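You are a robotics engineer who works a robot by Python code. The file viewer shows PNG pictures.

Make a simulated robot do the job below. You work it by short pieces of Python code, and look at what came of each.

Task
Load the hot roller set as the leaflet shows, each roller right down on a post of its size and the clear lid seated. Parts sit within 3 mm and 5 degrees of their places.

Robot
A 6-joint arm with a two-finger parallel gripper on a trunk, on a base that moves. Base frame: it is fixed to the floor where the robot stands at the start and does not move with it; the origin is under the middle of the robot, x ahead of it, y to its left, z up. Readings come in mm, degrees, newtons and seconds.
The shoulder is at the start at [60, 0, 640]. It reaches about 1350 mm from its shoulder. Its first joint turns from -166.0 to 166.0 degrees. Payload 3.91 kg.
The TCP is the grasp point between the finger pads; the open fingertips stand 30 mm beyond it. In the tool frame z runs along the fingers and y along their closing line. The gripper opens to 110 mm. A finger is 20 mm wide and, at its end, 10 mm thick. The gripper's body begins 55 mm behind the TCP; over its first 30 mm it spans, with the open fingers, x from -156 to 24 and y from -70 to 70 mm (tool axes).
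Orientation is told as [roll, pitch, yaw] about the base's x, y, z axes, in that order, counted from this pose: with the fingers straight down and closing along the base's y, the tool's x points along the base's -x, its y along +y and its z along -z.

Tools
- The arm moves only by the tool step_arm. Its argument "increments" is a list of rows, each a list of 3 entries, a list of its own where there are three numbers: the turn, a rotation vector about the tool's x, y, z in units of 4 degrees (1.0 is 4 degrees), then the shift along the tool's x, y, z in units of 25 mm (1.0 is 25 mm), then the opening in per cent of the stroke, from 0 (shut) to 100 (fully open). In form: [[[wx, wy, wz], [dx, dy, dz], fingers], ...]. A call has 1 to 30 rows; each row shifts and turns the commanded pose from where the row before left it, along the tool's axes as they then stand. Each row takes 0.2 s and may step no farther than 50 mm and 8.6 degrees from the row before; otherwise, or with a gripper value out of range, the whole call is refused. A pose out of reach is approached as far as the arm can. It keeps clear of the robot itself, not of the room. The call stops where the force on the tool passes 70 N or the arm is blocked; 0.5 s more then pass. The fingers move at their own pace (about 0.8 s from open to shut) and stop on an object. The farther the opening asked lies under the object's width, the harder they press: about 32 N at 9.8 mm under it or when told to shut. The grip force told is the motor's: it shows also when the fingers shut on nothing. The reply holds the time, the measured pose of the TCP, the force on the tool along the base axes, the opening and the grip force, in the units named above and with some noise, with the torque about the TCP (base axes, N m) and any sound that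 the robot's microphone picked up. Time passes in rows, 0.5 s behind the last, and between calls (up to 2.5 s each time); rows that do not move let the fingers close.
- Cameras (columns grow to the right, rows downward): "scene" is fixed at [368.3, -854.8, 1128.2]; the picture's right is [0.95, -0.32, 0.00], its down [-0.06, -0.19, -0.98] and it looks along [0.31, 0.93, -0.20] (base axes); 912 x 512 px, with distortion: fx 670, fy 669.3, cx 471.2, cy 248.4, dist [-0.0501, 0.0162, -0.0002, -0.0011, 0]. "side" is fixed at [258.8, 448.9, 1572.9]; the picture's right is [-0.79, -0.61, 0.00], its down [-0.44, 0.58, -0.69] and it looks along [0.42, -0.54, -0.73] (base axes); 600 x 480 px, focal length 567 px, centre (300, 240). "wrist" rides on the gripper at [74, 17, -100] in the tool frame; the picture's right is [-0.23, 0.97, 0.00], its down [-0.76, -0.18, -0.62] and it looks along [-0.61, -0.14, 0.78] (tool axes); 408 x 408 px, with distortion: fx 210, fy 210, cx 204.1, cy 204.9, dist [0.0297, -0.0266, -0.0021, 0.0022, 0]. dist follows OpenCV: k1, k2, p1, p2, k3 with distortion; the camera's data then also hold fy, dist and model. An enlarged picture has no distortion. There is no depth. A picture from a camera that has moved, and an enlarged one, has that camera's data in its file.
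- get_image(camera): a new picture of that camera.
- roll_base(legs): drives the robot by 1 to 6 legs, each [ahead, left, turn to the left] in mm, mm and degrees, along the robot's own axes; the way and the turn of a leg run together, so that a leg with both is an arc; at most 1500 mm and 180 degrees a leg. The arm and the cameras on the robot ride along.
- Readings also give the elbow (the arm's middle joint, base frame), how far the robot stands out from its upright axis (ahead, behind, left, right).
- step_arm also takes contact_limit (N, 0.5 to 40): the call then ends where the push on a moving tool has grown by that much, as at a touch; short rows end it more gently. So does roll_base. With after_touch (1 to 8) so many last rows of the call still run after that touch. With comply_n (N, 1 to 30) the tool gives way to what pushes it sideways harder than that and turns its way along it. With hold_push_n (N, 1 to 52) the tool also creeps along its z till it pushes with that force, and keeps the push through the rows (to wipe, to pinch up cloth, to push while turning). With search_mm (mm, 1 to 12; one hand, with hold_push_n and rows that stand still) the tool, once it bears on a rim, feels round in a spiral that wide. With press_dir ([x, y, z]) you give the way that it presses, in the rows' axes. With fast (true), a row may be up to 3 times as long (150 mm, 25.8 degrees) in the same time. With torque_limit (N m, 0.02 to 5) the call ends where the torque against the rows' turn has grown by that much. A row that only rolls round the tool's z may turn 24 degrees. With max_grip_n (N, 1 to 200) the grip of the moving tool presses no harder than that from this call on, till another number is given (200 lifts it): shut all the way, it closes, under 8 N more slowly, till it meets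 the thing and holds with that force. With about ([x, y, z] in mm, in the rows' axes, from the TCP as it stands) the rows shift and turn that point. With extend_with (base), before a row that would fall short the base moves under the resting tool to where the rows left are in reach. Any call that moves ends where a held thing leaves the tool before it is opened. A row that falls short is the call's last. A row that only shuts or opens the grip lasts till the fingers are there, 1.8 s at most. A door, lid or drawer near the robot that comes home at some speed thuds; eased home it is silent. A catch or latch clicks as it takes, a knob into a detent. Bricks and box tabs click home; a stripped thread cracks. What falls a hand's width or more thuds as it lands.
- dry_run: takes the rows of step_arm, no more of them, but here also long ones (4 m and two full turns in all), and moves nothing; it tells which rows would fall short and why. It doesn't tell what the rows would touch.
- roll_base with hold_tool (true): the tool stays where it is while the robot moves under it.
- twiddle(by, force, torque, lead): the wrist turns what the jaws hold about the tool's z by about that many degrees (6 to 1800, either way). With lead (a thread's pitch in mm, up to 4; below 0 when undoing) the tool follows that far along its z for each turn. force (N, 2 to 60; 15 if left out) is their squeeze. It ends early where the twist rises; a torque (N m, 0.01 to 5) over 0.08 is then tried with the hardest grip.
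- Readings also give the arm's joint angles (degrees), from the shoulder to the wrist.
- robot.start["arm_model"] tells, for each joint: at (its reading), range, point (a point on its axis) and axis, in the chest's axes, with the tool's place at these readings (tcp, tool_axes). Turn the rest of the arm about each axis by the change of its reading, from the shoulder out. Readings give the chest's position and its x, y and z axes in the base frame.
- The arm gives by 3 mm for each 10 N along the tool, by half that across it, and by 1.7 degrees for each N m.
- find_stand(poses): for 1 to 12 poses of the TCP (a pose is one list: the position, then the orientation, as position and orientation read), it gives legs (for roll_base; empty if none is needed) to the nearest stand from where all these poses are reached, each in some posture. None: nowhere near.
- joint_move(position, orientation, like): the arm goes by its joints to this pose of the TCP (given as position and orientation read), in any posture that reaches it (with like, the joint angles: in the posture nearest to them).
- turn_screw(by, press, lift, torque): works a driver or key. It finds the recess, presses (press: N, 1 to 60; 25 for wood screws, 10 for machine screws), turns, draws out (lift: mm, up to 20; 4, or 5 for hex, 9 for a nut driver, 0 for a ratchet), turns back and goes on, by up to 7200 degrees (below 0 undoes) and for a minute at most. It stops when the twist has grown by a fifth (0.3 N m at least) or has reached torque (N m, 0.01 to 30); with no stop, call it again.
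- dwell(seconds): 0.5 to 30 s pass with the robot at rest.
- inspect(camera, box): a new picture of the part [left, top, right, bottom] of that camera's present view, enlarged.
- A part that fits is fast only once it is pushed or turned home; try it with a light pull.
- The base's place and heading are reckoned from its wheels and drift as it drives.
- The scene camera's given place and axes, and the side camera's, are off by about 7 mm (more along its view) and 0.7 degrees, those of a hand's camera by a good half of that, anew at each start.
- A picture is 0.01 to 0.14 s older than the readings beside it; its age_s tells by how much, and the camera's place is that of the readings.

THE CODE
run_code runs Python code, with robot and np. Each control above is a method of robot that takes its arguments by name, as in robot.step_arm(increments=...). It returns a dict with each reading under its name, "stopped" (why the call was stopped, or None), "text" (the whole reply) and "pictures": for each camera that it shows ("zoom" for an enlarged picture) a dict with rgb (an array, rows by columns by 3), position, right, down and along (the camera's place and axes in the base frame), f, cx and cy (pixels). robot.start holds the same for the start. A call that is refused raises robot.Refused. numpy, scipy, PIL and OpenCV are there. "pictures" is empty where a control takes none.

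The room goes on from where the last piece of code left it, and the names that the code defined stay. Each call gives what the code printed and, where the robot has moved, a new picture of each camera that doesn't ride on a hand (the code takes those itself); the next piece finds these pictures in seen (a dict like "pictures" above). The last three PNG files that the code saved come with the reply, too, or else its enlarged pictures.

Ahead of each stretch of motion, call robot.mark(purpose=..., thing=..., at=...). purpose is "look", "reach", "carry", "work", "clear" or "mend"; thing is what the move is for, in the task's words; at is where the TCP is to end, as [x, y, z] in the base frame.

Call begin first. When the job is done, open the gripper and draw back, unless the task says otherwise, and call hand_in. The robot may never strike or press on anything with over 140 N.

Request:
begin()

```text
The code runs in /workdir/runs/start0.
clock: 0.0
position: [443.6, -394.8, 1128.1]
orientation: [0.1, 0.1, 0.0]
force: [-0.6, -0.3, 0.3]
ft_torque: [-0.02, 0.0, 0.02]
opening: 109.9
grip_force: 0.0
joint angles: [45.9, -3.7, 0.0, 88.0, 0.0, 95.6, -45.9]
elbow: [68.6, -5.7, 1234.7]
robot x, y, heading: [-0.1, -4.0, 0.0]
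stands out: [602.0, 305.0, 305.0, 465.0]
chest position: [62.1, 0.0, 640.4]
chest axes: [[1.0, 0.0, -0.0022], [0.0, 1.0, 0.0012], [0.0022, -0.0012, 1.0]]
at 0 s; pictures: scene, side
```

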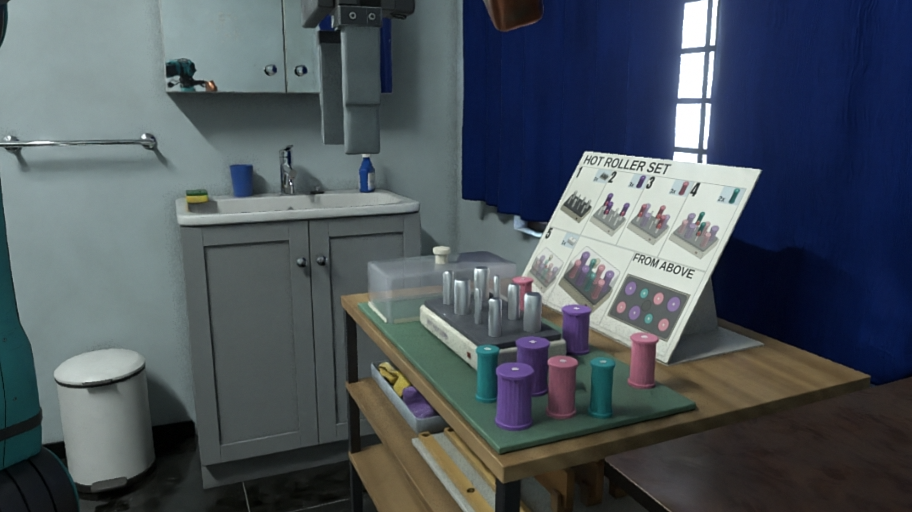

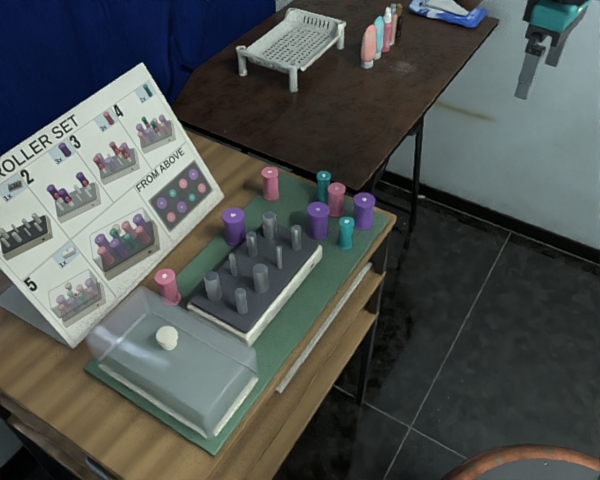

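```python
from PIL import Image
print(robot.start.keys())
print(robot.start["arm_model"])
def save(p,name):
    Image.fromarray(p['rgb']).save(name)
r=robot.inspect(camera="scene", box=[510,140,780,370])
z=r['pictures']['zoom']; print({k:v for k,v in z.items() if k!='rgb'}, z['rgb'].shape)
save(z,'a.png')
r=robot.inspect(camera="side", box=[0,50,240,350])
save(r['pictures']['zoom'],'b.png')
r=robot.get_image(camera="wrist")
z=r['pictures']['wrist']; print({k:v for k,v in z.items() if k!='rgb'}, z['rgb'].shape)
save(z,'c.png')
```

```text
dict_keys(['stopped', 'text', 'clock', 'position', 'orientation', 'force', 'ft_torque', 'opening', 'grip_force', 'joint angles', 'elbow', 'robot x, y, heading', 'stands out', 'chest position', 'chest axes', 'pictures', 'arm_model'])
{'at': [45.94, -3.68, 0.0, 88.03, 0.03, 95.6, -45.93], 'range': [[-164.0, 164.0], [-84.0, 118.0], [0.0, 0.0], [2.0, 147.0], [-164.0, 164.0], [-115.0, 115.0], [-172.0, 172.0]], 'point': [[-1.1, 0.6, -149.3], [-1.4, 0.8, 0.7], [-9.7, 9.2, 178.1], [2.9, -4.2, 595.2], [120.8, -126.1, 658.9], [378.2, -392.2, 696.4], [378.5, -392.3, 626.4]], 'axis': [[0.0022, -0.0012, -1.0], [0.7186, 0.6954, 0.0007], [0.0, 0.0, 0.0], [0.7186, 0.6954, 0.0007], [0.6918, -0.715, 0.1009], [0.7186, 0.6955, 0.0012], [0.0033, -0.0016, -1.0]], 'slides': [False, False, False, False, False, False, False], 'tcp': [378.9, -392.5, 491.4], 'tool_axes': [[-1.0, 0.0, -0.0033], [0.0, 1.0, -0.0016], [0.0033, -0.0016, -1.0]]}
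{'position': array([ 368.3, -854.8, 1128.2]), 'right': array([ 0.9476, -0.3193,  0.    ]), 'down': array([-0.0626, -0.1857, -0.9806]), 'along': array([ 0.3131,  0.9293, -0.196 ]), 'f': 1476.3, 'cx': 68.3, 'cy': 242.0, 'age_s': 0.122} (514, 912, 3)
{'position': array([ 371.9, -377.9, 1227.8]), 'right': array([2.274e-01, 9.737e-01, 2.000e-04]), 'down': array([ 0.7619, -0.1781,  0.6227]), 'along': array([ 0.6064, -0.1415, -0.7825]), 'f': 210.0, 'cx': 204.1, 'cy': 204.9, 'fy': 210.0, 'dist': array([ 0.0297, -0.0266, -0.0021,  0.0022,  0.    ]), 'model': 'radial', 'age_s': 0.11} (408, 408, 3)
at 0 s; pictures: a.png, b.png, c.png
```

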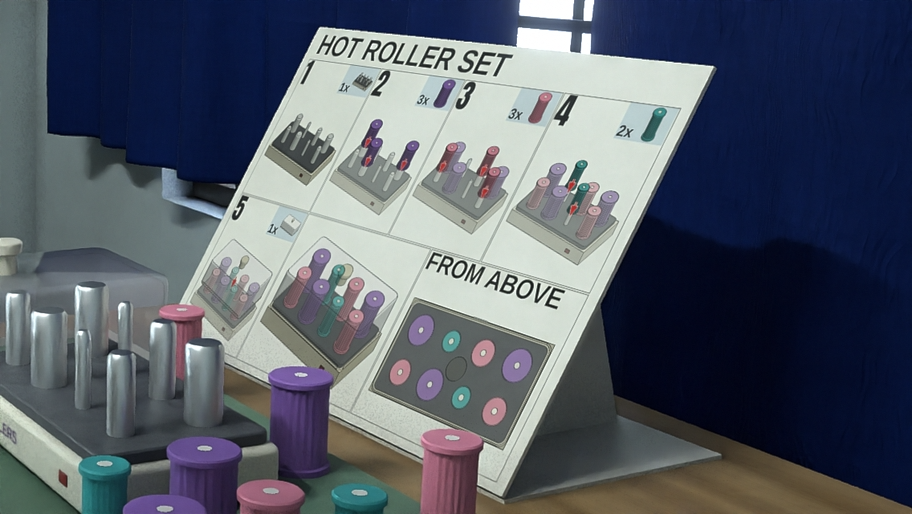

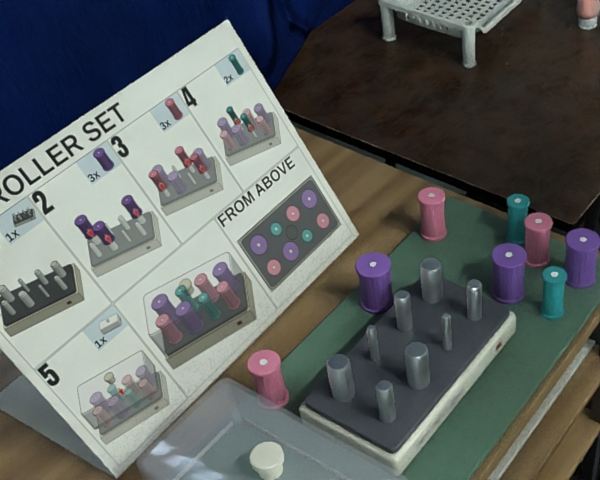

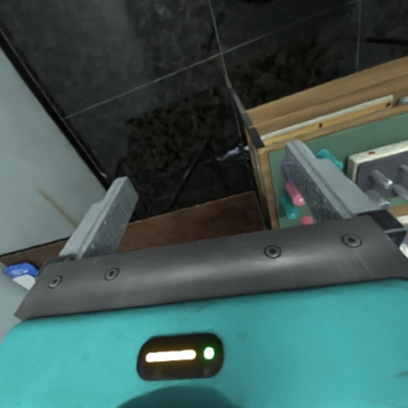

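```python
Z={}
def zoom(cam,box,name):
    r=robot.inspect(camera=cam, box=box)
    z=r['pictures']['zoom']; Z[name]=z
    save(z,name+'.png')
    print(name,{k:v for k,v in z.items() if k!='rgb'}, z['rgb'].shape)
    return z
zoom('scene',[460,295,700,445],'s1')
zoom('scene',[350,235,600,375],'s2')
zoom('side',[190,150,390,290],'d1')
```

```text
s1 {'position': array([ 368.3, -854.8, 1128.2]), 'right': array([ 0.9476, -0.3193,  0.    ]), 'down': array([-0.0626, -0.1857, -0.9806]), 'along': array([ 0.3131,  0.9293, -0.196 ]), 'f': 2260.8, 'cx': 84.4, 'cy': -157.6, 'age_s': 0.122} (514, 912, 3)
s2 {'position': array([ 368.3, -854.8, 1128.2]), 'right': array([ 0.9476, -0.3193,  0.    ]), 'down': array([-0.0626, -0.1857, -0.9806]), 'along': array([ 0.3131,  0.9293, -0.196 ]), 'f': 2435.1, 'cx': 441.6, 'cy': 49.9, 'age_s': 0.122} (514, 912, 3)
d1 {'position': array([ 258.8,  448.9, 1572.9]), 'right': array([-0.793 , -0.6092,  0.    ]), 'down': array([-0.4436,  0.5774, -0.6854]), 'along': array([ 0.4176, -0.5435, -0.7281]), 'f': 1700.6, 'cx': 330.0, 'cy': 300.0, 'age_s': 0.104} (480, 600, 3)
at 0 s; pictures: s1.png, s2.png, d1.png
```

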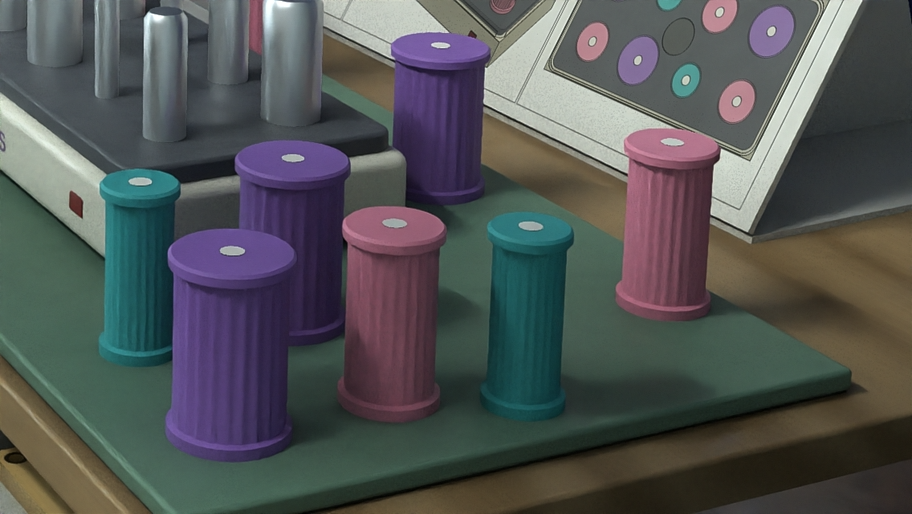

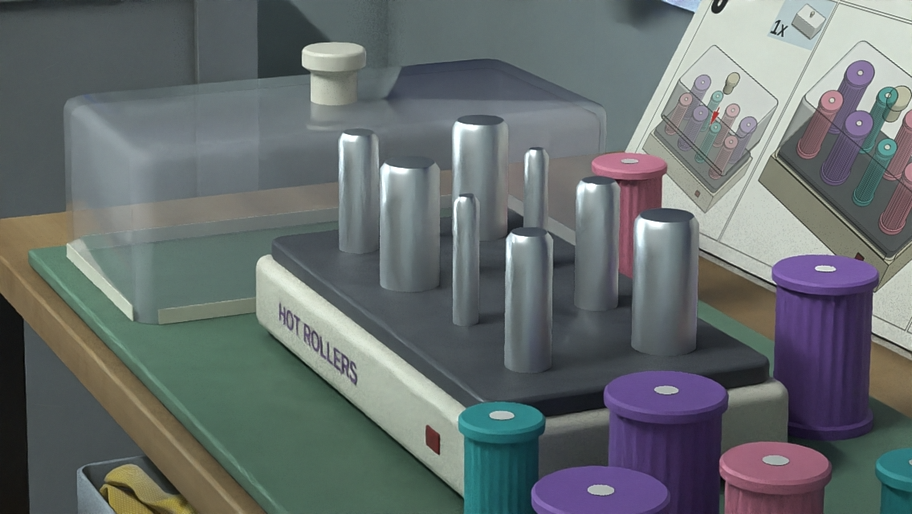

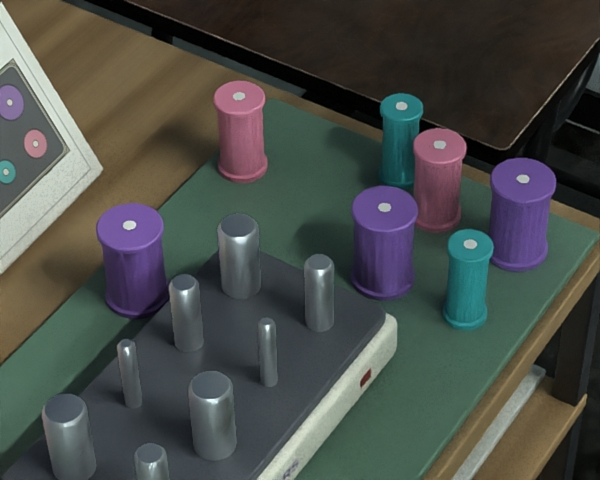

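```python
zoom('side',[145,200,335,350],'d2')
zoom('side',[70,275,280,460],'d3')
zoom('scene',[540,230,710,350],'s3')
```

```text
d2 {'position': array([ 258.8,  448.9, 1572.9]), 'right': array([-0.793 , -0.6092,  0.    ]), 'down': array([-0.4436,  0.5774, -0.6854]), 'along': array([ 0.4176, -0.5435, -0.7281]), 'f': 1790.1, 'cx': 489.5, 'cy': 129.5, 'age_s': 0.104} (480, 600, 3)
d3 {'position': array([ 258.8,  448.9, 1572.9]), 'right': array([-0.793 , -0.6092,  0.    ]), 'down': array([-0.4436,  0.5774, -0.6854]), 'along': array([ 0.4176, -0.5435, -0.7281]), 'f': 1470.8, 'cx': 624.3, 'cy': -90.8, 'age_s': 0.104} (480, 600, 3)
s3 {'position': array([ 368.3, -854.8, 1128.2]), 'right': array([ 0.9476, -0.3193,  0.    ]), 'down': array([-0.0626, -0.1857, -0.9806]), 'along': array([ 0.3131,  0.9293, -0.196 ]), 'f': 2842.4, 'cx': -201.1, 'cy': 78.5, 'age_s': 0.122} (514, 912, 3)
at 0 s; pictures: d2.png, d3.png, s3.png
```

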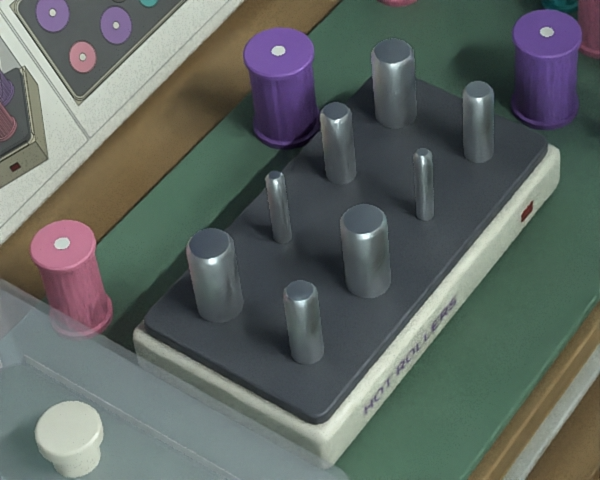

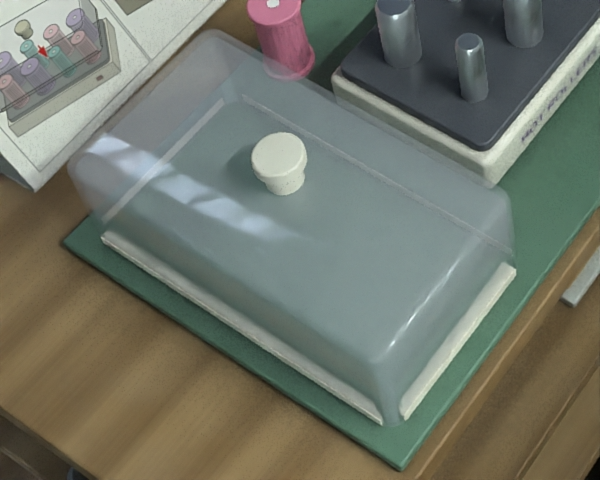

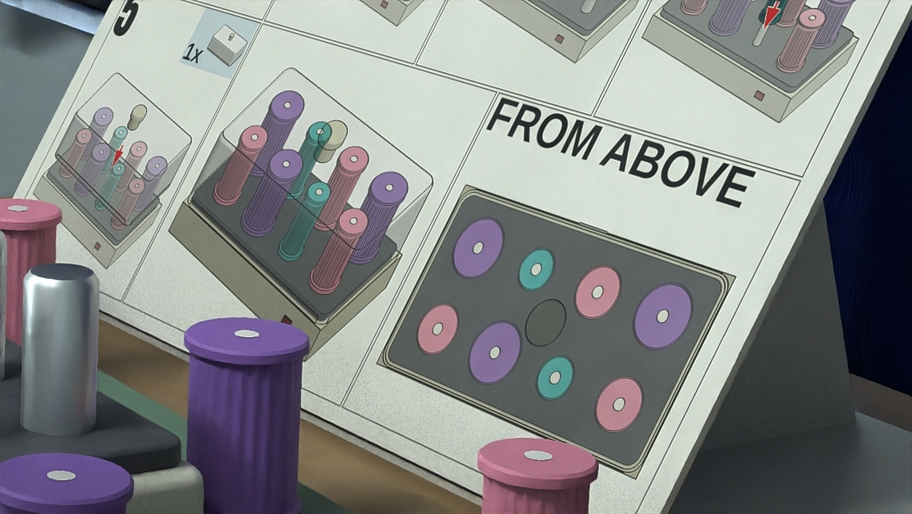

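```python
zoom('scene',[600,265,690,345],'s4')
zoom('scene',[355,240,490,330],'s5')
zoom('scene',[555,150,760,270],'s6')
```

```text
s4 {'position': array([ 368.3, -854.8, 1128.2]), 'right': array([ 0.9476, -0.3193,  0.    ]), 'down': array([-0.0626, -0.1857, -0.9806]), 'along': array([ 0.3131,  0.9293, -0.196 ]), 'f': 4263.5, 'cx': -656.4, 'cy': -106.0, 'age_s': 0.122} (514, 912, 3)
s5 {'position': array([ 368.3, -854.8, 1128.2]), 'right': array([ 0.9476, -0.3193,  0.    ]), 'down': array([-0.0626, -0.1857, -0.9806]), 'along': array([ 0.3131,  0.9293, -0.196 ]), 'f': 3812.2, 'cx': 733.4, 'cy': 48.0, 'age_s': 0.122} (514, 912, 3)
s6 {'position': array([ 368.3, -854.8, 1128.2]), 'right': array([ 0.9476, -0.3193,  0.    ]), 'down': array([-0.0626, -0.1857, -0.9806]), 'along': array([ 0.3131,  0.9293, -0.196 ]), 'f': 2836.4, 'cx': -339.9, 'cy': 421.2, 'age_s': 0.122} (514, 912, 3)
at 0 s; pictures: s4.png, s5.png, s6.png
```

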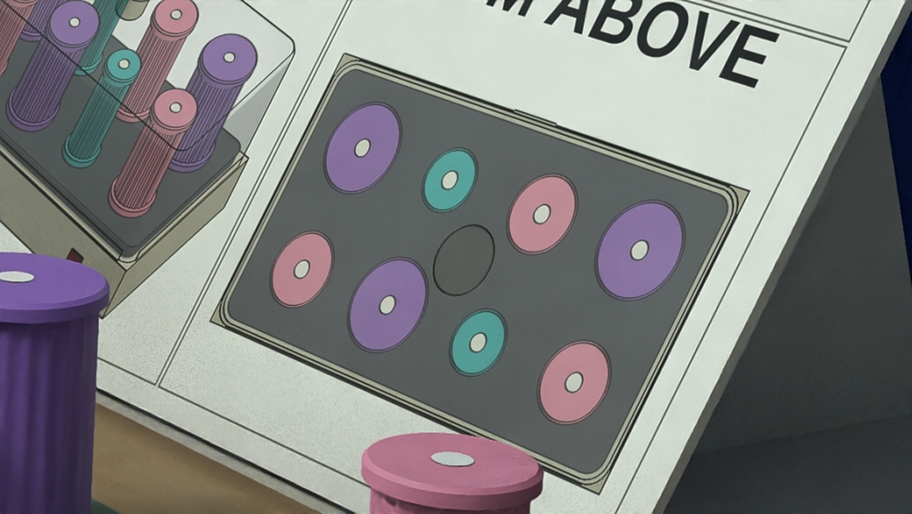

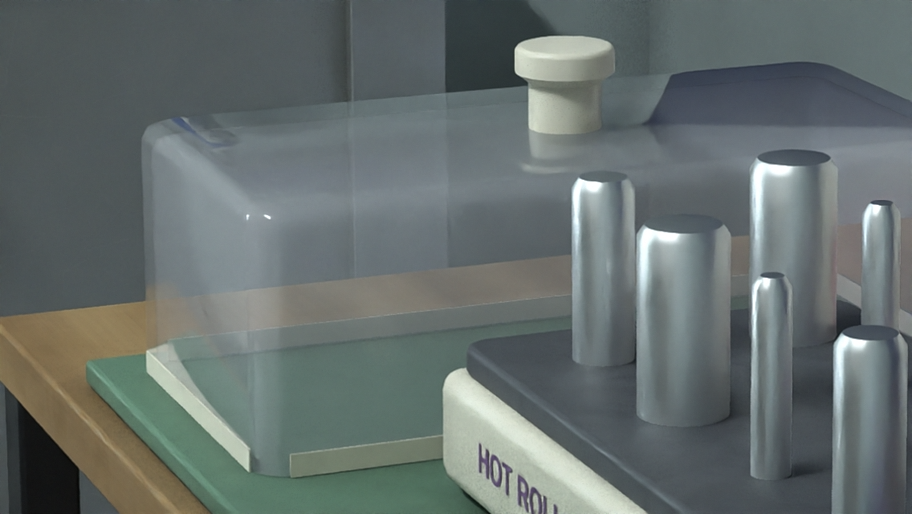

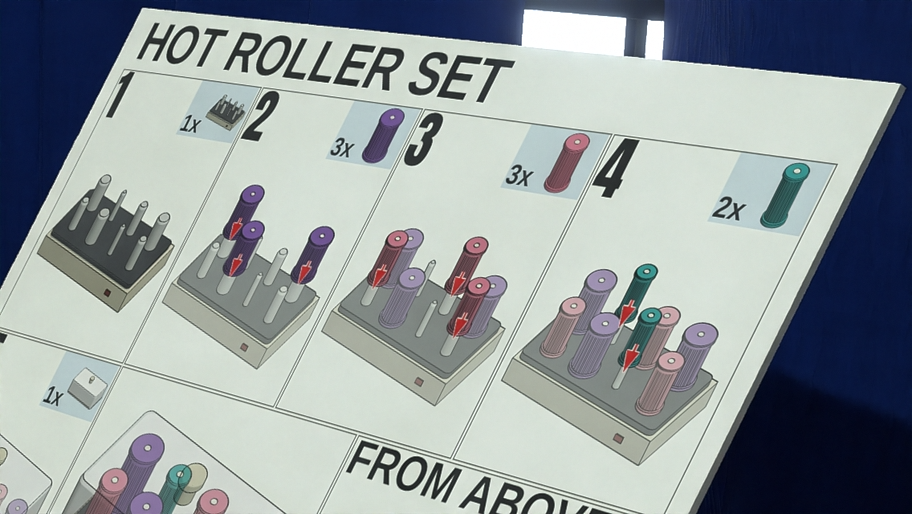

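```python
import cv2
def ray(p,uv):
    u,v=uv
    if 'dist' in p and p.get('dist') is not None:
        K=np.array([[p['f'],0,p['cx']],[0,p.get('fy',p['f']),p['cy']],[0,0,1]])
        x,y=cv2.undistortPoints(np.array([[[u,v]]],float),K,np.array(p['dist'],float))[0,0]
    else:
        x=(u-p['cx'])/p['f']; y=(v-p['cy'])/p['f']
    d=np.array(p['along'])+x*np.array(p['right'])+y*np.array(p['down'])
    return np.array(p['position'],float), d/np.linalg.norm(d)
def proj(p,X):
    d=np.array(X,float)-p['position']
    c=np.array([d@p['right'],d@p['down'],d@p['along']])
    if 'dist' in p:
        K=np.array([[p['f'],0,p['cx']],[0,p.get('fy',p['f']),p['cy']],[0,0,1]])
        return cv2.projectPoints(c[None],np.zeros(3),np.zeros(3),K,np.array(p['dist'],float))[0][0,0]
    return np.array([p['cx']+p['f']*c[0]/c[2],p['cy']+p['f']*c[1]/c[2]])
def tri(rays):
    A=np.zeros((3,3));b=np.zeros(3)
    for o,d in rays:
        M=np.eye(3)-np.outer(d,d);A+=M;b+=M@o
    X=np.linalg.solve(A,b)
    return X,[float(np.linalg.norm(np.cross(X-o,d))) for o,d in rays]
def onz(p,uv,z):
    o,d=ray(p,uv); return o+d*(z-o[2])/d[2]
obs={
'tealA':[('s1',(141,181)),('d1',(469,244))],
'purpA':[('s1',(232,251)),('d1',(523,179))],
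'purpB':[('s1',(293,158)),('d1',(384,207))],
'purpC':[('s1',(440,45)),('d1',(129,225))],
'pinkA':[('s1',(395,223)),('d1',(440,145))],
'tealB':[('s1',(530,226)),('d1',(401,105))],
'pinkB':[('s1',(672,142)),('d1',(239,96))],
'pinkC':[('s2',(629,161)),('d2',(62,243))],
'F1':[('s2',(359,131)),('d2',(300,290))],
'F2':[('s2',(409,161)),('d2',(364,219))],
'F3':[('s2',(466,196)),('d2',(423,153))],
'F4':[('s2',(529,231)),('d2',(478,90))],
'B1':[('s2',(480,119)),('d2',(210,243))],
'B2':[('s2',(536,149)),('d2',(275,176))],
'B3':[('s2',(598,179)),('d2',(335,112))],
'B4':[('s2',(666,214)),('d2',(393,51))],
'knob':[('s2',(334,49)),('d3',(278,153))],
}
P0={}
for k,v in obs.items():
    X,e=tri([ray(Z[n],uv) for n,uv in v]); P0[k]=X
    print(k,X.round(1),np.round(e,1))
```

```text
tealA [ 624.2 -164.   864.6] [3.1 3.1]
purpA [ 630.2 -231.4  863.8] [3.1 3.1]
purpB [ 682.8 -158.8  864.7] [2.9 2.9]
purpC [794.2 -53.4 865.7] [2.1 2.1]
pinkA [ 689.  -226.2  863.9] [2.6 2.6]
tealB [ 730.2 -241.8  864. ] [3.2 3.2]
pinkB [ 819.  -185.7  864.3] [2.4 2.4]
pinkC [786.  119.2 867.5] [1.6 1.6]
F1 [650.6  85.1 899.1] [2. 2.]
F2 [655.4  32.4 898.4] [2.1 2.1]
F3 [660.9 -20.6 897. ] [2.2 2.2]
F4 [666.2 -73.4 897. ] [2.2 2.2]
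B1 [705.1  90.  899. ] [1.7 1.7]
B2 [710.4  37.4 897.7] [1.7 1.7]
B3 [715.9 -15.  897.5] [1.7 1.7]
B4 [720.9 -68.7 897.2] [2. 2.]
knob [675.7 209.2 908.5] [1.8 1.8]
at 0 s; pictures: none, as the robot has not moved
```

```python
zoom('scene',[290,0,430,165],'g1')
zoom('side',[490,0,600,110],'g2')
r=robot.inspect(camera='wrist',box=[0,100,408,330]); Z['g3']=r['pictures']['zoom']; save(Z['g3'],'g3.png')
print({k:v for k,v in Z['g3'].items() if k!='rgb'}, Z['g3']['rgb'].shape)
print(r['text'])
```

```text
g1 {'position': array([ 368.3, -854.8, 1128.2]), 'right': array([ 0.9476, -0.3193,  0.    ]), 'down': array([-0.0626, -0.1857, -0.9806]), 'along': array([ 0.3131,  0.9293, -0.196 ]), 'f': 2056.7, 'cx': 799.7, 'cy': 770.2, 'age_s': 0.122} (514, 912, 3)
g2 {'position': array([ 258.8,  448.9, 1572.9]), 'right': array([-0.793 , -0.6092,  0.    ]), 'down': array([-0.4436,  0.5774, -0.6854]), 'along': array([ 0.4176, -0.5435, -0.7281]), 'f': 2473.6, 'cx': -709.1, 'cy': 1047.3, 'age_s': 0.104} (480, 600, 3)
{'position': array([ 371.9, -377.9, 1227.8]), 'right': array([2.274e-01, 9.737e-01, 2.000e-04]), 'down': array([ 0.7619, -0.1781,  0.6227]), 'along': array([ 0.6064, -0.1415, -0.7825]), 'f': 207.9, 'cx': 205.7, 'cy': 192.7, 'age_s': 0.11} (408, 408, 3)
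0.99 times; it has an f, cx and cy of its own
at 0 s; pictures: g1.png, g2.png, g3.png
```

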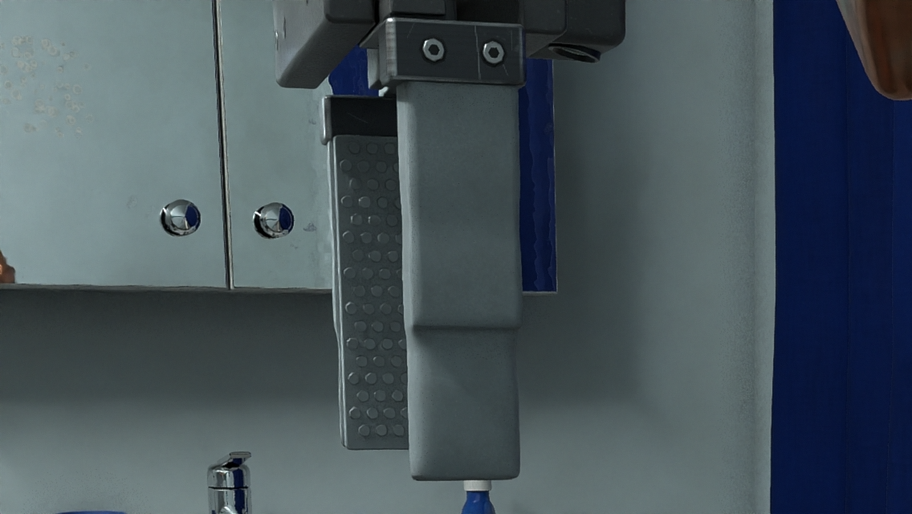

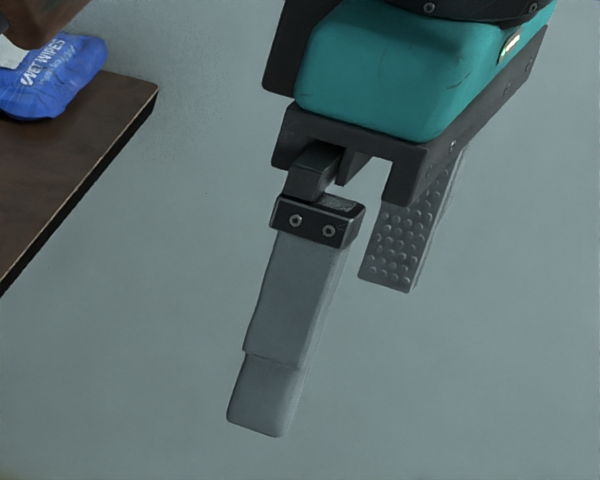

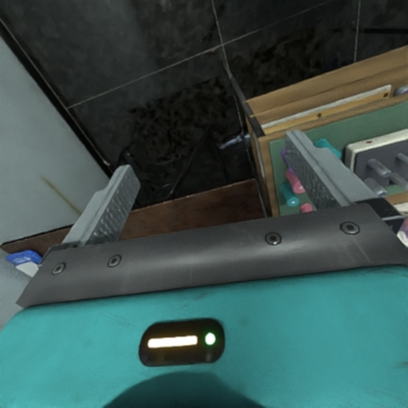

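```python
from scipy.spatial.transform import Rotation as Rot
R0=np.diag([-1.,1,-1])
def Rm(o): return Rot.from_euler('xyz',o,degrees=True).as_matrix()@R0
st=robot.start
tcp=np.array(st['position']);Rt=Rm(st['orientation'])
for n in ['g1','g2','g3']:
    for sy in (-65,-55,55,65):
        print(n,sy,[proj(Z[n],tcp+Rt@np.array([sx,sy,30])).round(1) for sx in (10,-10)])
S=st['pictures']['scene'];D=st['pictures']['side']
print({k:v for k,v in S.items() if k!='rgb'})
for k,a,b in [('leaf TR',(761,169),(142,63)),('leaf BR',(669,362),(224,196)),('mat NR',(497,451),(390,213)),('mat FR',(696,405),(281,173)),('mat NL',(358,303),(214,453))]:
    X,e=tri([ray(S,a),ray(D,b)]);print(k,X.round(1),np.round(e,1))
```

```text
g1 -65 [array([463.5, 520.2]), array([566.3, 517.8])]
g1 -55 [array([455. , 516.4]), array([555.6, 514.1])]
g1 55 [array([381.7, 483.8]), array([463.1, 482.4])]
g1 65 [array([376.5, 481.4]), array([456.5, 480.1])]
g2 -65 [array([415.7, 297.4]), array([362.9, 280.4])]
g2 -55 [array([405.8, 308.6]), array([352.8, 291.4])]
g2 55 [array([289. , 441.4]), array([233.4, 421.7])]
g2 65 [array([277.6, 454.4]), array([221.7, 434.5])]
g3 -65 [array([115. , 166.1]), array([127.5, 187.5])]
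g3 -55 [array([127.7, 163.4]), array([139.4, 185.2])]
g3 55 [array([285.4, 129.5]), array([285.3, 156.6])]
g3 65 [array([301.6, 126.1]), array([300.1, 153.6])]
{'position': array([ 368.3, -854.8, 1128.2]), 'right': array([ 0.9476, -0.3193,  0.    ]), 'down': array([-0.0626, -0.1857, -0.9806]), 'along': array([ 0.3131,  0.9293, -0.196 ]), 'f': 670.0, 'cx': 471.2, 'cy': 248.4, 'fy': 669.3, 'dist': array([-0.0501,  0.0162, -0.0002, -0.0011,  0.    ]), 'model': 'radial', 'age_s': 0.122}
leaf TR [1042.4 -109.7 1055.5] [0.8 0.8]
leaf BR [ 896.4 -130.1  800.6] [1. 1.]
mat NR [ 595.3 -284.6  804.3] [8.5 8.5]
mat FR [ 848.5 -255.1  800. ] [2.8 2.8]
mat NL [542.8 267.9 809.2] [3.4 3.4]
at 0 s; pictures: none, as the robot has not moved
```

```python
from scipy import ndimage as ndi
def zoomq(cam,box):
    return robot.inspect(camera=cam, box=[float(b) for b in box])['pictures']['zoom']
def zat(cam,X,half=None,pic=None):
    p=pic or (S if cam=='scene' else D)
    u,v=proj(p,X)
    hw,hh={'scene':(76,43),'side':(50,40),'wrist':(34,34)}[cam]
    if half: hw,hh=hw*half,hh*half
    W,H={'scene':(912,512),'side':(600,480),'wrist':(408,408)}[cam]
    u=min(max(u,hw),W-hw);v=min(max(v,hh),H-hh)
    return zoomq(cam,[round(u-hw),round(v-hh),round(u+hw),round(v+hh)])
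def dot(z,uv,rad=25):
    im=z['rgb'].astype(float)
    u,v=int(round(uv[0])),int(round(uv[1]))
    u0,v0=max(u-rad,0),max(v-rad,0)
    sub=im[v0:v+rad+1,u0:u+rad+1]
    mn=ndi.gaussian_filter(sub.min(2),0.8)
    hi=mn.max(); 
    pk=np.unravel_index(mn.argmax(),mn.shape)
    lo=np.median(mn)
    lab,n=ndi.label(mn>(hi+lo)/2)
    m=lab==lab[pk]
    yy,xx=np.nonzero(m)
    return np.array([xx.mean()+u0,yy.mean()+v0]),int(m.sum())
def transfer(pa,uv,pb):
    o,d=ray(pa,uv); return proj(pb,o+d*1000)
OB={}
tiles=[]
for k in ['tealA','purpA','purpB','purpC','pinkA','tealB','pinkB','pinkC']:
    OB[k]=[]
    for (n,uv),cam in zip(obs[k],['scene','side']):
        z=zat(cam,P0[k]); g=transfer(Z[n],uv,z)
        c,a=dot(z,g,rad=26 if cam=='scene' else 18)
        OB[k].append((cam,z,c)); print(k,cam,g.round(1),c.round(1),a,z['f'])
        t=z['rgb'].copy(); cv2.drawMarker(t,tuple(int(round(x)) for x in c),(255,0,0),cv2.MARKER_CROSS,8,1)
        tiles.append(t[int(c[1])-60:int(c[1])+60,int(c[0])-90:int(c[0])+90])
M=np.vstack([np.hstack(tiles[i*4:i*4+4]) for i in range(4)])
Image.fromarray(M).save('m.png')
```

```text
tealA scene [442.8 265.1] [441.1 265.4] 453 3973.7
tealA side [295.8 229.9] [298.1 229.9] 399 3401.2
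purpA scene [441.6 268.4] [441.8 267.2] 581 3962.0
purpA side [295.8 231.9] [296.1 231. ] 349 3401.2
purpB scene [441.9 265.8] [441.8 265. ] 411 3969.8
purpB side [293.8 233.9] [294.8 234.4] 372 3401.2
purpC scene [450.2 263.5] [450.9 263.4] 264 3973.7
purpC side [293.8 233.9] [294.5 233.8] 384 3401.2
pinkA scene [441.7 266.1] [440.8 265.7] 503 3954.2
pinkA side [297.8 229.9] [296.7 228.8] 327 3401.2
tealB scene [439.7 264.4] [440.9 263.6] 525 3946.5
tealB side [297.8 233.9] [298.5 235.5] 312 3401.2
pinkB scene [443.6 265.3] [433.4 239.8] 69 3942.6
pinkB side [297.8 233.9] [297.5 233.9] 297 3401.2
pinkC scene [453.2 261.8] [462.7 242.3] 340 3989.4
pinkC side [297.5 233.6] [297.2 234. ] 518 3401.2
at 0 s; pictures: m.png
```

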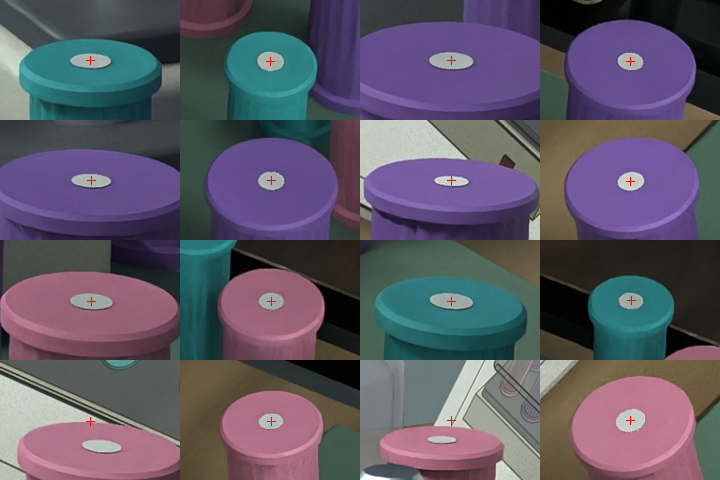

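```python
def dot2(z,uv,ru=26,rv=11):
    im=z['rgb'].astype(float)
    u,v=int(round(uv[0])),int(round(uv[1]))
    sub=im[v-rv:v+rv+1,u-ru:u+ru+1]
    mn=ndi.gaussian_filter(sub[...,1],0.8)
    hi=mn[rv,ru]; lo=np.percentile(mn,15)
    lab,n=ndi.label(mn>(hi+lo)/2)
    m=lab==lab[rv,ru]
    yy,xx=np.nonzero(m)
    return np.array([xx.mean()+u-ru,yy.mean()+v-rv]),int(m.sum())
for k,g in [('pinkB',(444,265)),('pinkC',(453,262))]:
    cam,z,c=OB[k][0]; c,a=dot2(z,g,ru=24,rv=9); print(k,c,a); OB[k][0]=(cam,z,c)
tiles=[]
PZ={}
for k in ['F1','F2','F3','F4','B1','B2','B3','B4']:
    for (n,uv),cam in zip(obs[k],['scene','side']):
        z=zat(cam,P0[k]); g=transfer(Z[n],uv,z); PZ[k,cam]=(z,g)
        c=np.round(g).astype(int)
        t=z['rgb'][c[1]-50:c[1]+50,c[0]-65:c[0]+65].copy()
        t=cv2.resize(t,None,fx=2,fy=2,interpolation=cv2.INTER_CUBIC)
        cv2.drawMarker(t,(130,100),(255,0,0),cv2.MARKER_CROSS,8,1)
        tiles.append(t); print(k,cam,c)
M=np.vstack([np.hstack(tiles[i*4:i*4+4]) for i in range(4)])
Image.fromarray(M).save('m.png')
zoom('scene',[300,100,420,165],'g4')
zoom('side',[500,40,580,104],'g5')
```

```text
pinkB [444.08108108 264.52702703] 370
pinkC [453.32236842 260.88157895] 152
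F1 scene [447 261]
F1 side [294 233]
F2 scene [451 262]
F2 side [295 236]
F3 scene [449 260]
F3 side [293 231]
F4 scene [445 263]
F4 side [296 231]
B1 scene [448 259]
B1 side [297 234]
B2 scene [450 260]
B2 side [294 232]
B3 scene [450 262]
B3 side [294 237]
B4 scene [448 259]
B4 side [296 235]
g4 {'position': array([ 368.3, -854.8, 1128.2]), 'right': array([ 0.9476, -0.3193,  0.    ]), 'down': array([-0.0626, -0.1857, -0.9806]), 'along': array([ 0.3131,  0.9293, -0.196 ]), 'f': 5059.4, 'cx': 1298.6, 'cy': 1136.0, 'age_s': 0.122} (514, 912, 3)
g5 {'position': array([ 258.8,  448.9, 1572.9]), 'right': array([-0.793 , -0.6092,  0.    ]), 'down': array([-0.4436,  0.5774, -0.6854]), 'along': array([ 0.4176, -0.5435, -0.7281]), 'f': 4251.5, 'cx': -1500.0, 'cy': 1500.0, 'age_s': 0.104} (480, 600, 3)
at 0 s; pictures: m.png, g4.png, g5.png
```

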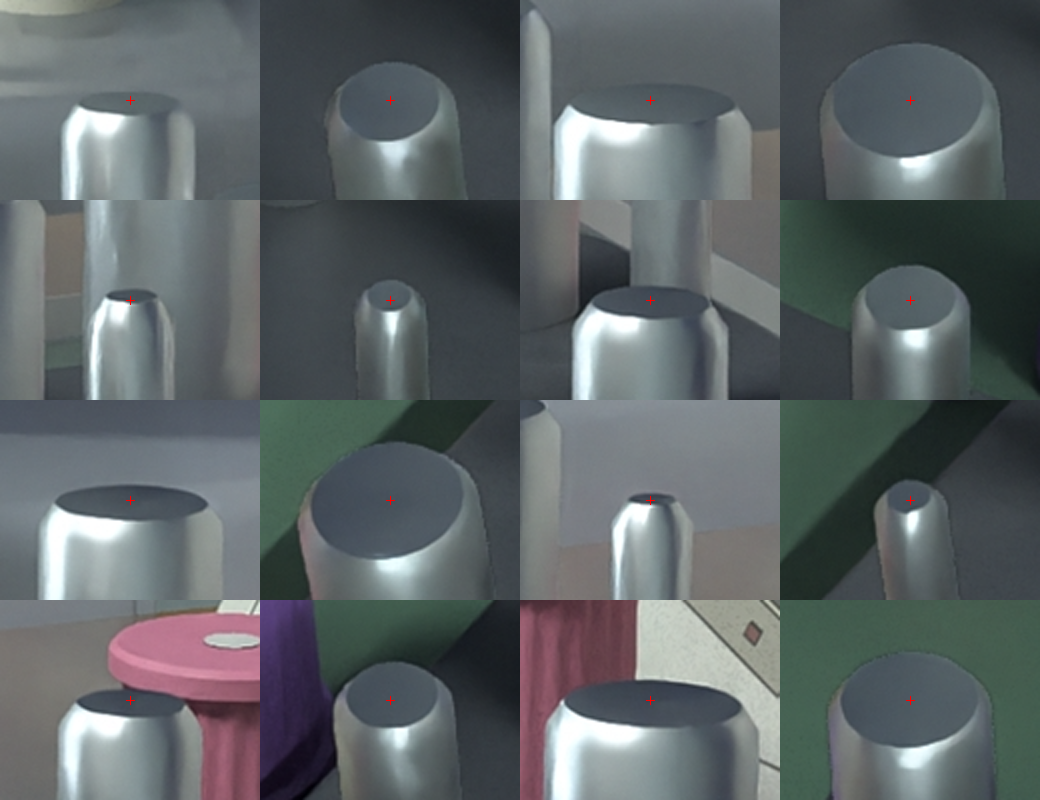

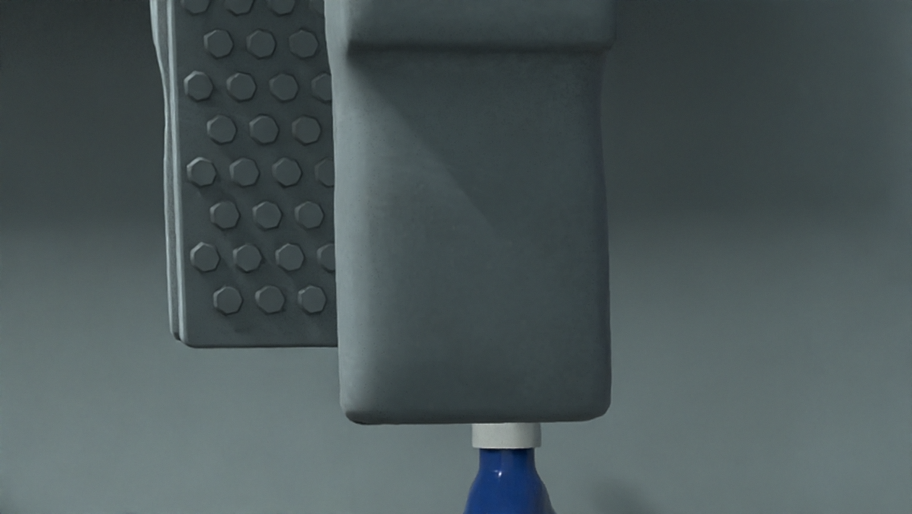

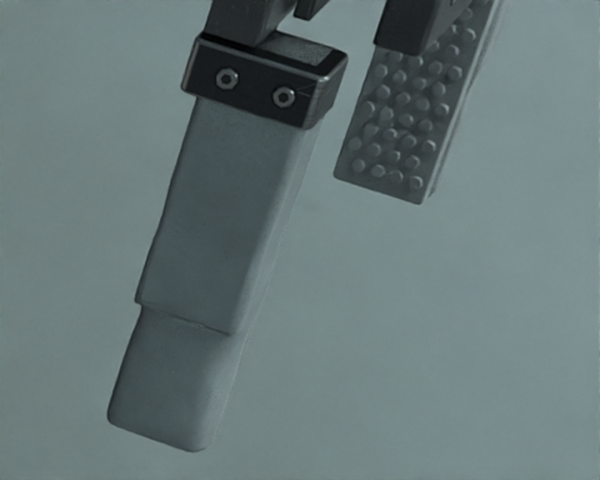

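```python
from scipy.optimize import least_squares
loc={('F1','scene'):(128.5,102.5),('F1','side'):(130,101.5),('F2','scene'):(133.5,103.5),('F2','side'):(128,100),
('F3','scene'):(132,96),('F3','side'):(130,95.5),('F4','scene'):(130.5,102),('F4','side'):(129.5,98),
('B1','scene'):(131.5,102.5),('B1','side'):(128,100),('B2','scene'):(132.5,99),('B2','side'):(130,95.5),
('B3','scene'):(130.5,103.5),('B3','side'):(132,94.5),('B4','scene'):(133.5,103.5),('B4','side'):(130,99.5)}
POSTS=['F1','F2','F3','F4','B1','B2','B3','B4']
ROLL=['tealA','purpA','purpB','purpC','pinkA','tealB','pinkB','pinkC']
for k in POSTS:
    OB[k]=[]
    for cam in ['scene','side']:
        z,g=PZ[k,cam]; c=np.round(g)+(np.array(loc[k,cam])-[130.5,100.5])/2
        OB[k].append((cam,z,c))
def tp(v): return tcp+Rt@np.array(v,float)
KN=[('scene',Z['g4'],(186,347),tp([10,55,30]),0.6),('scene',Z['g4'],(351,424),tp([10,-65,30]),0.8),('scene',Z['g4'],(611,419),tp([-10,-65,30]),0.8),
    ('side',Z['g5'],(333,177),tp([-10,-55,30]),0.6),('side',Z['g5'],(421,205),tp([10,-55,30]),0.6),('side',Z['g5'],(105,423),tp([-10,65,30]),0.8),('side',Z['g5'],(203,453),tp([10,65,30]),0.8)]
def corr(p,c):
    # c: 3 shifts (camera axes, mm), 3 turns (camera axes, deg)
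    A=np.array([p['right'],p['down'],p['along']],float).T
    U,_,Vt=np.linalg.svd(A);A=U@Vt
    q=dict(p); q['position']=np.array(p['position'])+A@c[:3]
    B=A@Rot.from_rotvec(np.radians(c[3:6])).as_matrix()
    q['right'],q['down'],q['along']=B.T
    return q
def rres(p,uv,X):
    o,d=ray(p,uv); e=(X-o); e=e-d*(e@d)
    return np.array([e@p['right'],e@p['down']])
def unpack(x):
    C={'scene':x[0:6],'side':x[6:12]}
    zr,zp,bx,by,th,pa,pb=x[12:19]
    P={}
    for i,k in enumerate(ROLL): P[k]=np.array([x[19+2*i],x[20+2*i],zr])
    u=np.array([np.sin(np.radians(th)),-np.cos(np.radians(th)),0]); v=np.array([np.cos(np.radians(th)),np.sin(np.radians(th)),0])
    for k in POSTS:
        P[k]=np.array([bx,by,zp])+u*pa*(int(k[1])-2.5)+v*pb*(0.5 if k[0]=='B' else -0.5)
    return C,P
def res(x):
    C,P=unpack(x);r=[]
    for cam in C: r+=list(C[cam]/np.array([5,5,9,.5,.5,.5]))
    for k in P:
        for cam,z,c in OB[k]: r+=list(rres(corr(z,C[cam]),c,P[k])/0.25)
    for cam,z,c,X,s in KN: r+=list(rres(corr(z,C[cam]),c,X)/s)
    return np.array(r)
x0=np.r_[np.zeros(12),864,897,685,8,5.7,53,55,np.concatenate([P0[k][:2] for k in ROLL])]
sol=least_squares(res,x0)
C,P=unpack(sol.x)
cov=np.linalg.inv(sol.jac.T@sol.jac);sd=np.sqrt(np.diag(cov))
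print(sol.cost,C,sol.x[12:19].round(2),sd[:21].round(2))
for k in P: print(k,P[k].round(1),[rres(corr(z,C[cam]),c,P[k]).round(2) for cam,z,c in OB[k]])
for cam,z,c,X,s in KN: print(cam,rres(corr(z,C[cam]),c,X).round(2))
```

```text
4.805759428233856 {'scene': array([ 7.98695338,  3.04805379,  1.75556699, -0.53061223,  0.07782891,
       -0.28073461]), 'side': array([-3.92482129e-01,  2.05657747e+00, -1.33667267e+00, -2.03944725e-01,
       -5.93117904e-02, -3.90550830e-04])} [853.22 884.72 693.12   5.08   5.37  53.66  55.57] [1.63 0.71 5.08 0.06 0.21 0.08 3.41 2.37 6.32 0.12 0.19 0.16 2.05 1.79
 2.7  3.01 0.19 0.36 0.47 1.98 2.22]
tealA [ 629.6 -168.7  853.2] [array([-0.01, -0.02]), array([-0.  , -0.02])]
purpA [ 636.  -236.1  853.2] [array([-0.  ,  0.06]), array([-0.02,  0.02])]
purpB [ 689.  -163.1  853.2] [array([-0.04,  0.01]), array([-0.02, -0.04])]
purpC [802.  -56.7 853.2] [array([ 0.  , -0.05]), array([ 0.01, -0.  ])]
pinkA [ 695.3 -230.4  853.2] [array([0.01, 0.01]), array([0.  , 0.02])]
tealB [ 736.5 -246.1  853.2] [array([ 0.01, -0.04]), array([ 0.01, -0.  ])]
pinkB [ 826.2 -189.5  853.2] [array([-0.  ,  0.01]), array([-0.,  0.])]
pinkC [794.9 118.  853.2] [array([0.  , 0.04]), array([-0.01,  0.01])]
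F1 [657.9  82.6 884.7] [array([0.01, 0.03]), array([-0.06, -0.02])]
F2 [663.   29.2 884.7] [array([-0.06, -0.03]), array([ 0.08, -0.08])]
F3 [668.  -24.2 884.7] [array([ 0.  , -0.01]), array([-0.04, -0.  ])]
F4 [673.  -77.7 884.7] [array([0.06, 0.02]), array([ 0.1 , -0.01])]
B1 [713.3  87.8 884.7] [array([0.04, 0.03]), array([0.01, 0.  ])]
B2 [718.3  34.4 884.7] [array([-0.01,  0.05]), array([-0.07,  0.07])]
B3 [723.3 -19.  884.7] [array([ 0.06, -0.09]), array([0.1 , 0.07])]
B4 [728.3 -72.5 884.7] [array([-0.09, -0.02]), array([-0.09, -0.02])]
scene [-0.43 -0.22]
scene [0.66 0.15]
scene [0.38 0.25]
side [-0.28 -0.21]
side [0.32 0.14]
side [ 0.13 -0.24]
side [-0.16  0.51]
at 0 s; pictures: none, as the robot has not moved
```

```python
def cz(n):
    p=Z[n]; cam='scene' if abs(p['position'][1]+854.8)<1 else 'side'
    return corr(p,C[cam])
def width(p,uvl,uvr,X):
    # lateral distance of two silhouette rays from a vertical axis through X
    out=[]
    for uv in (uvl,uvr):
        o,d=ray(p,uv); n=np.cross(d,[0,0,1]);n/=np.linalg.norm(n); out.append((X-o)@n)
    return np.round(out,1), round(abs(out[0]-out[1]),1)
def zfront(p,uv,X,r):
    o,d=ray(p,uv); h=d[:2]/np.linalg.norm(d[:2]); s=((X[:2]-o[:2])@h-r)/np.linalg.norm(d[:2]); return round((o+d*s)[2],1)
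p=cz('s1')
print('purpA flange',width(p,(168,256),(297,256),P['purpA']),'body',width(p,(173,350),(289,350),P['purpA']),'bot',zfront(p,(229,462),P['purpA'],20),'flange bottom',zfront(p,(232,289),P['purpA'],20.5))
print('pinkA flange',width(p,(343,228),(447,228),P['pinkA']),'body',width(p,(345,320),(437,320),P['pinkA']),'bot',zfront(p,(389,421),P['pinkA'],17))
print('tealB flange',width(p,(487,230),(574,230),P['tealB']),'body',width(p,(489,320),(564,320),P['tealB']),'bot',zfront(p,(523,420),P['tealB'],14))
p=cz('s2')
print('B4',width(p,(632,300),(698,300),P['B4']),zfront(p,(664,355),P['B4'],12))
print('F4',width(p,(505,300),(552,300),P['F4']),zfront(p,(528,373),P['F4'],8.5))
print('F3',width(p,(453,270),(479,270),P['F3']),zfront(p,(466,326),P['F3'],5))
Kn,e=tri([ray(cz('s5'),(565,46)),ray(cz('d3'),(278.5,153.5))]);print('knob',Kn.round(1),e)
p=cz('s5')
print('knob head',width(p,(515,60),(615,60),Kn),'stem',width(p,(528,110),(601,110),Kn),'head bottom',zfront(p,(565,81),Kn,14),'lid top',zfront(p,(565,134),Kn,10))
Sc=corr(S,C['scene']);Dc=corr(D,C['side'])
for k,a,b in [('leaf TR',(761,169),(142,63)),('leaf BR',(669,362),(224,196))]:
    X,e=tri([ray(Sc,a),ray(Dc,b)]);print(k,X.round(1),np.round(e,1))
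print('leaf TL',onz(Sc,(585,151),1048).round(1),'BL',onz(Dc,(73,347),788).round(1))
zoom('side',[175,270,275,350],'d4');zoom('side',[260,215,340,279],'d5');zoom('scene',[410,290,570,380],'s7')
```

```text
purpA flange (array([ 20.1, -20.4]), np.float64(40.5)) body (array([ 18.1, -18.7]), np.float64(36.8)) bot 791.3 flange bottom 849.0
pinkA flange (array([ 16.6, -16.9]), np.float64(33.5)) body (array([ 15. , -14.9]), np.float64(29.9)) bot 791.9
tealB flange (array([ 13.8, -13.8]), np.float64(27.7)) body (array([ 11.9, -12.1]), np.float64(24.1)) bot 791.8
B4 (array([ 11.8, -12.2]), np.float64(24.1)) 835.3
F4 (array([ 8.3, -8.4]), np.float64(16.8)) 835.0
F3 (array([ 4.8, -5. ]), np.float64(9.8)) 835.0
knob [683.8 208.5 893.2] [0.11255133733357309, 0.11255133733367889]
knob head (array([ 14.7, -14.9]), np.float64(29.7)) stem (array([ 11. , -10.7]), np.float64(21.7)) head bottom 885.7 lid top 868.8
leaf TR [1050.6 -112.3 1045.6] [1. 1.]
leaf BR [ 904.8 -133.3  788.4] [1.4 1.4]
leaf TL [ 982.6  272.5 1048. ] BL [851.3 280.  788. ]
d4 {'position': array([ 258.8,  448.9, 1572.9]), 'right': array([-0.793 , -0.6092,  0.    ]), 'down': array([-0.4436,  0.5774, -0.6854]), 'along': array([ 0.4176, -0.5435, -0.7281]), 'f': 3401.2, 'cx': 750.0, 'cy': -180.0, 'age_s': 0.104} (480, 600, 3)
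d5 {'position': array([ 258.8,  448.9, 1572.9]), 'right': array([-0.793 , -0.6092,  0.    ]), 'down': array([-0.4436,  0.5774, -0.6854]), 'along': array([ 0.4176, -0.5435, -0.7281]), 'f': 4251.5, 'cx': 300.0, 'cy': 187.5, 'age_s': 0.104} (480, 600, 3)
s7 {'position': array([ 368.3, -854.8, 1128.2]), 'right': array([ 0.9476, -0.3193,  0.    ]), 'down': array([-0.0626, -0.1857, -0.9806]), 'along': array([ 0.3131,  0.9293, -0.196 ]), 'f': 3801.4, 'cx': 348.4, 'cy': -236.4, 'age_s': 0.122} (514, 912, 3)
at 0 s; pictures: d4.png, d5.png, s7.png
```

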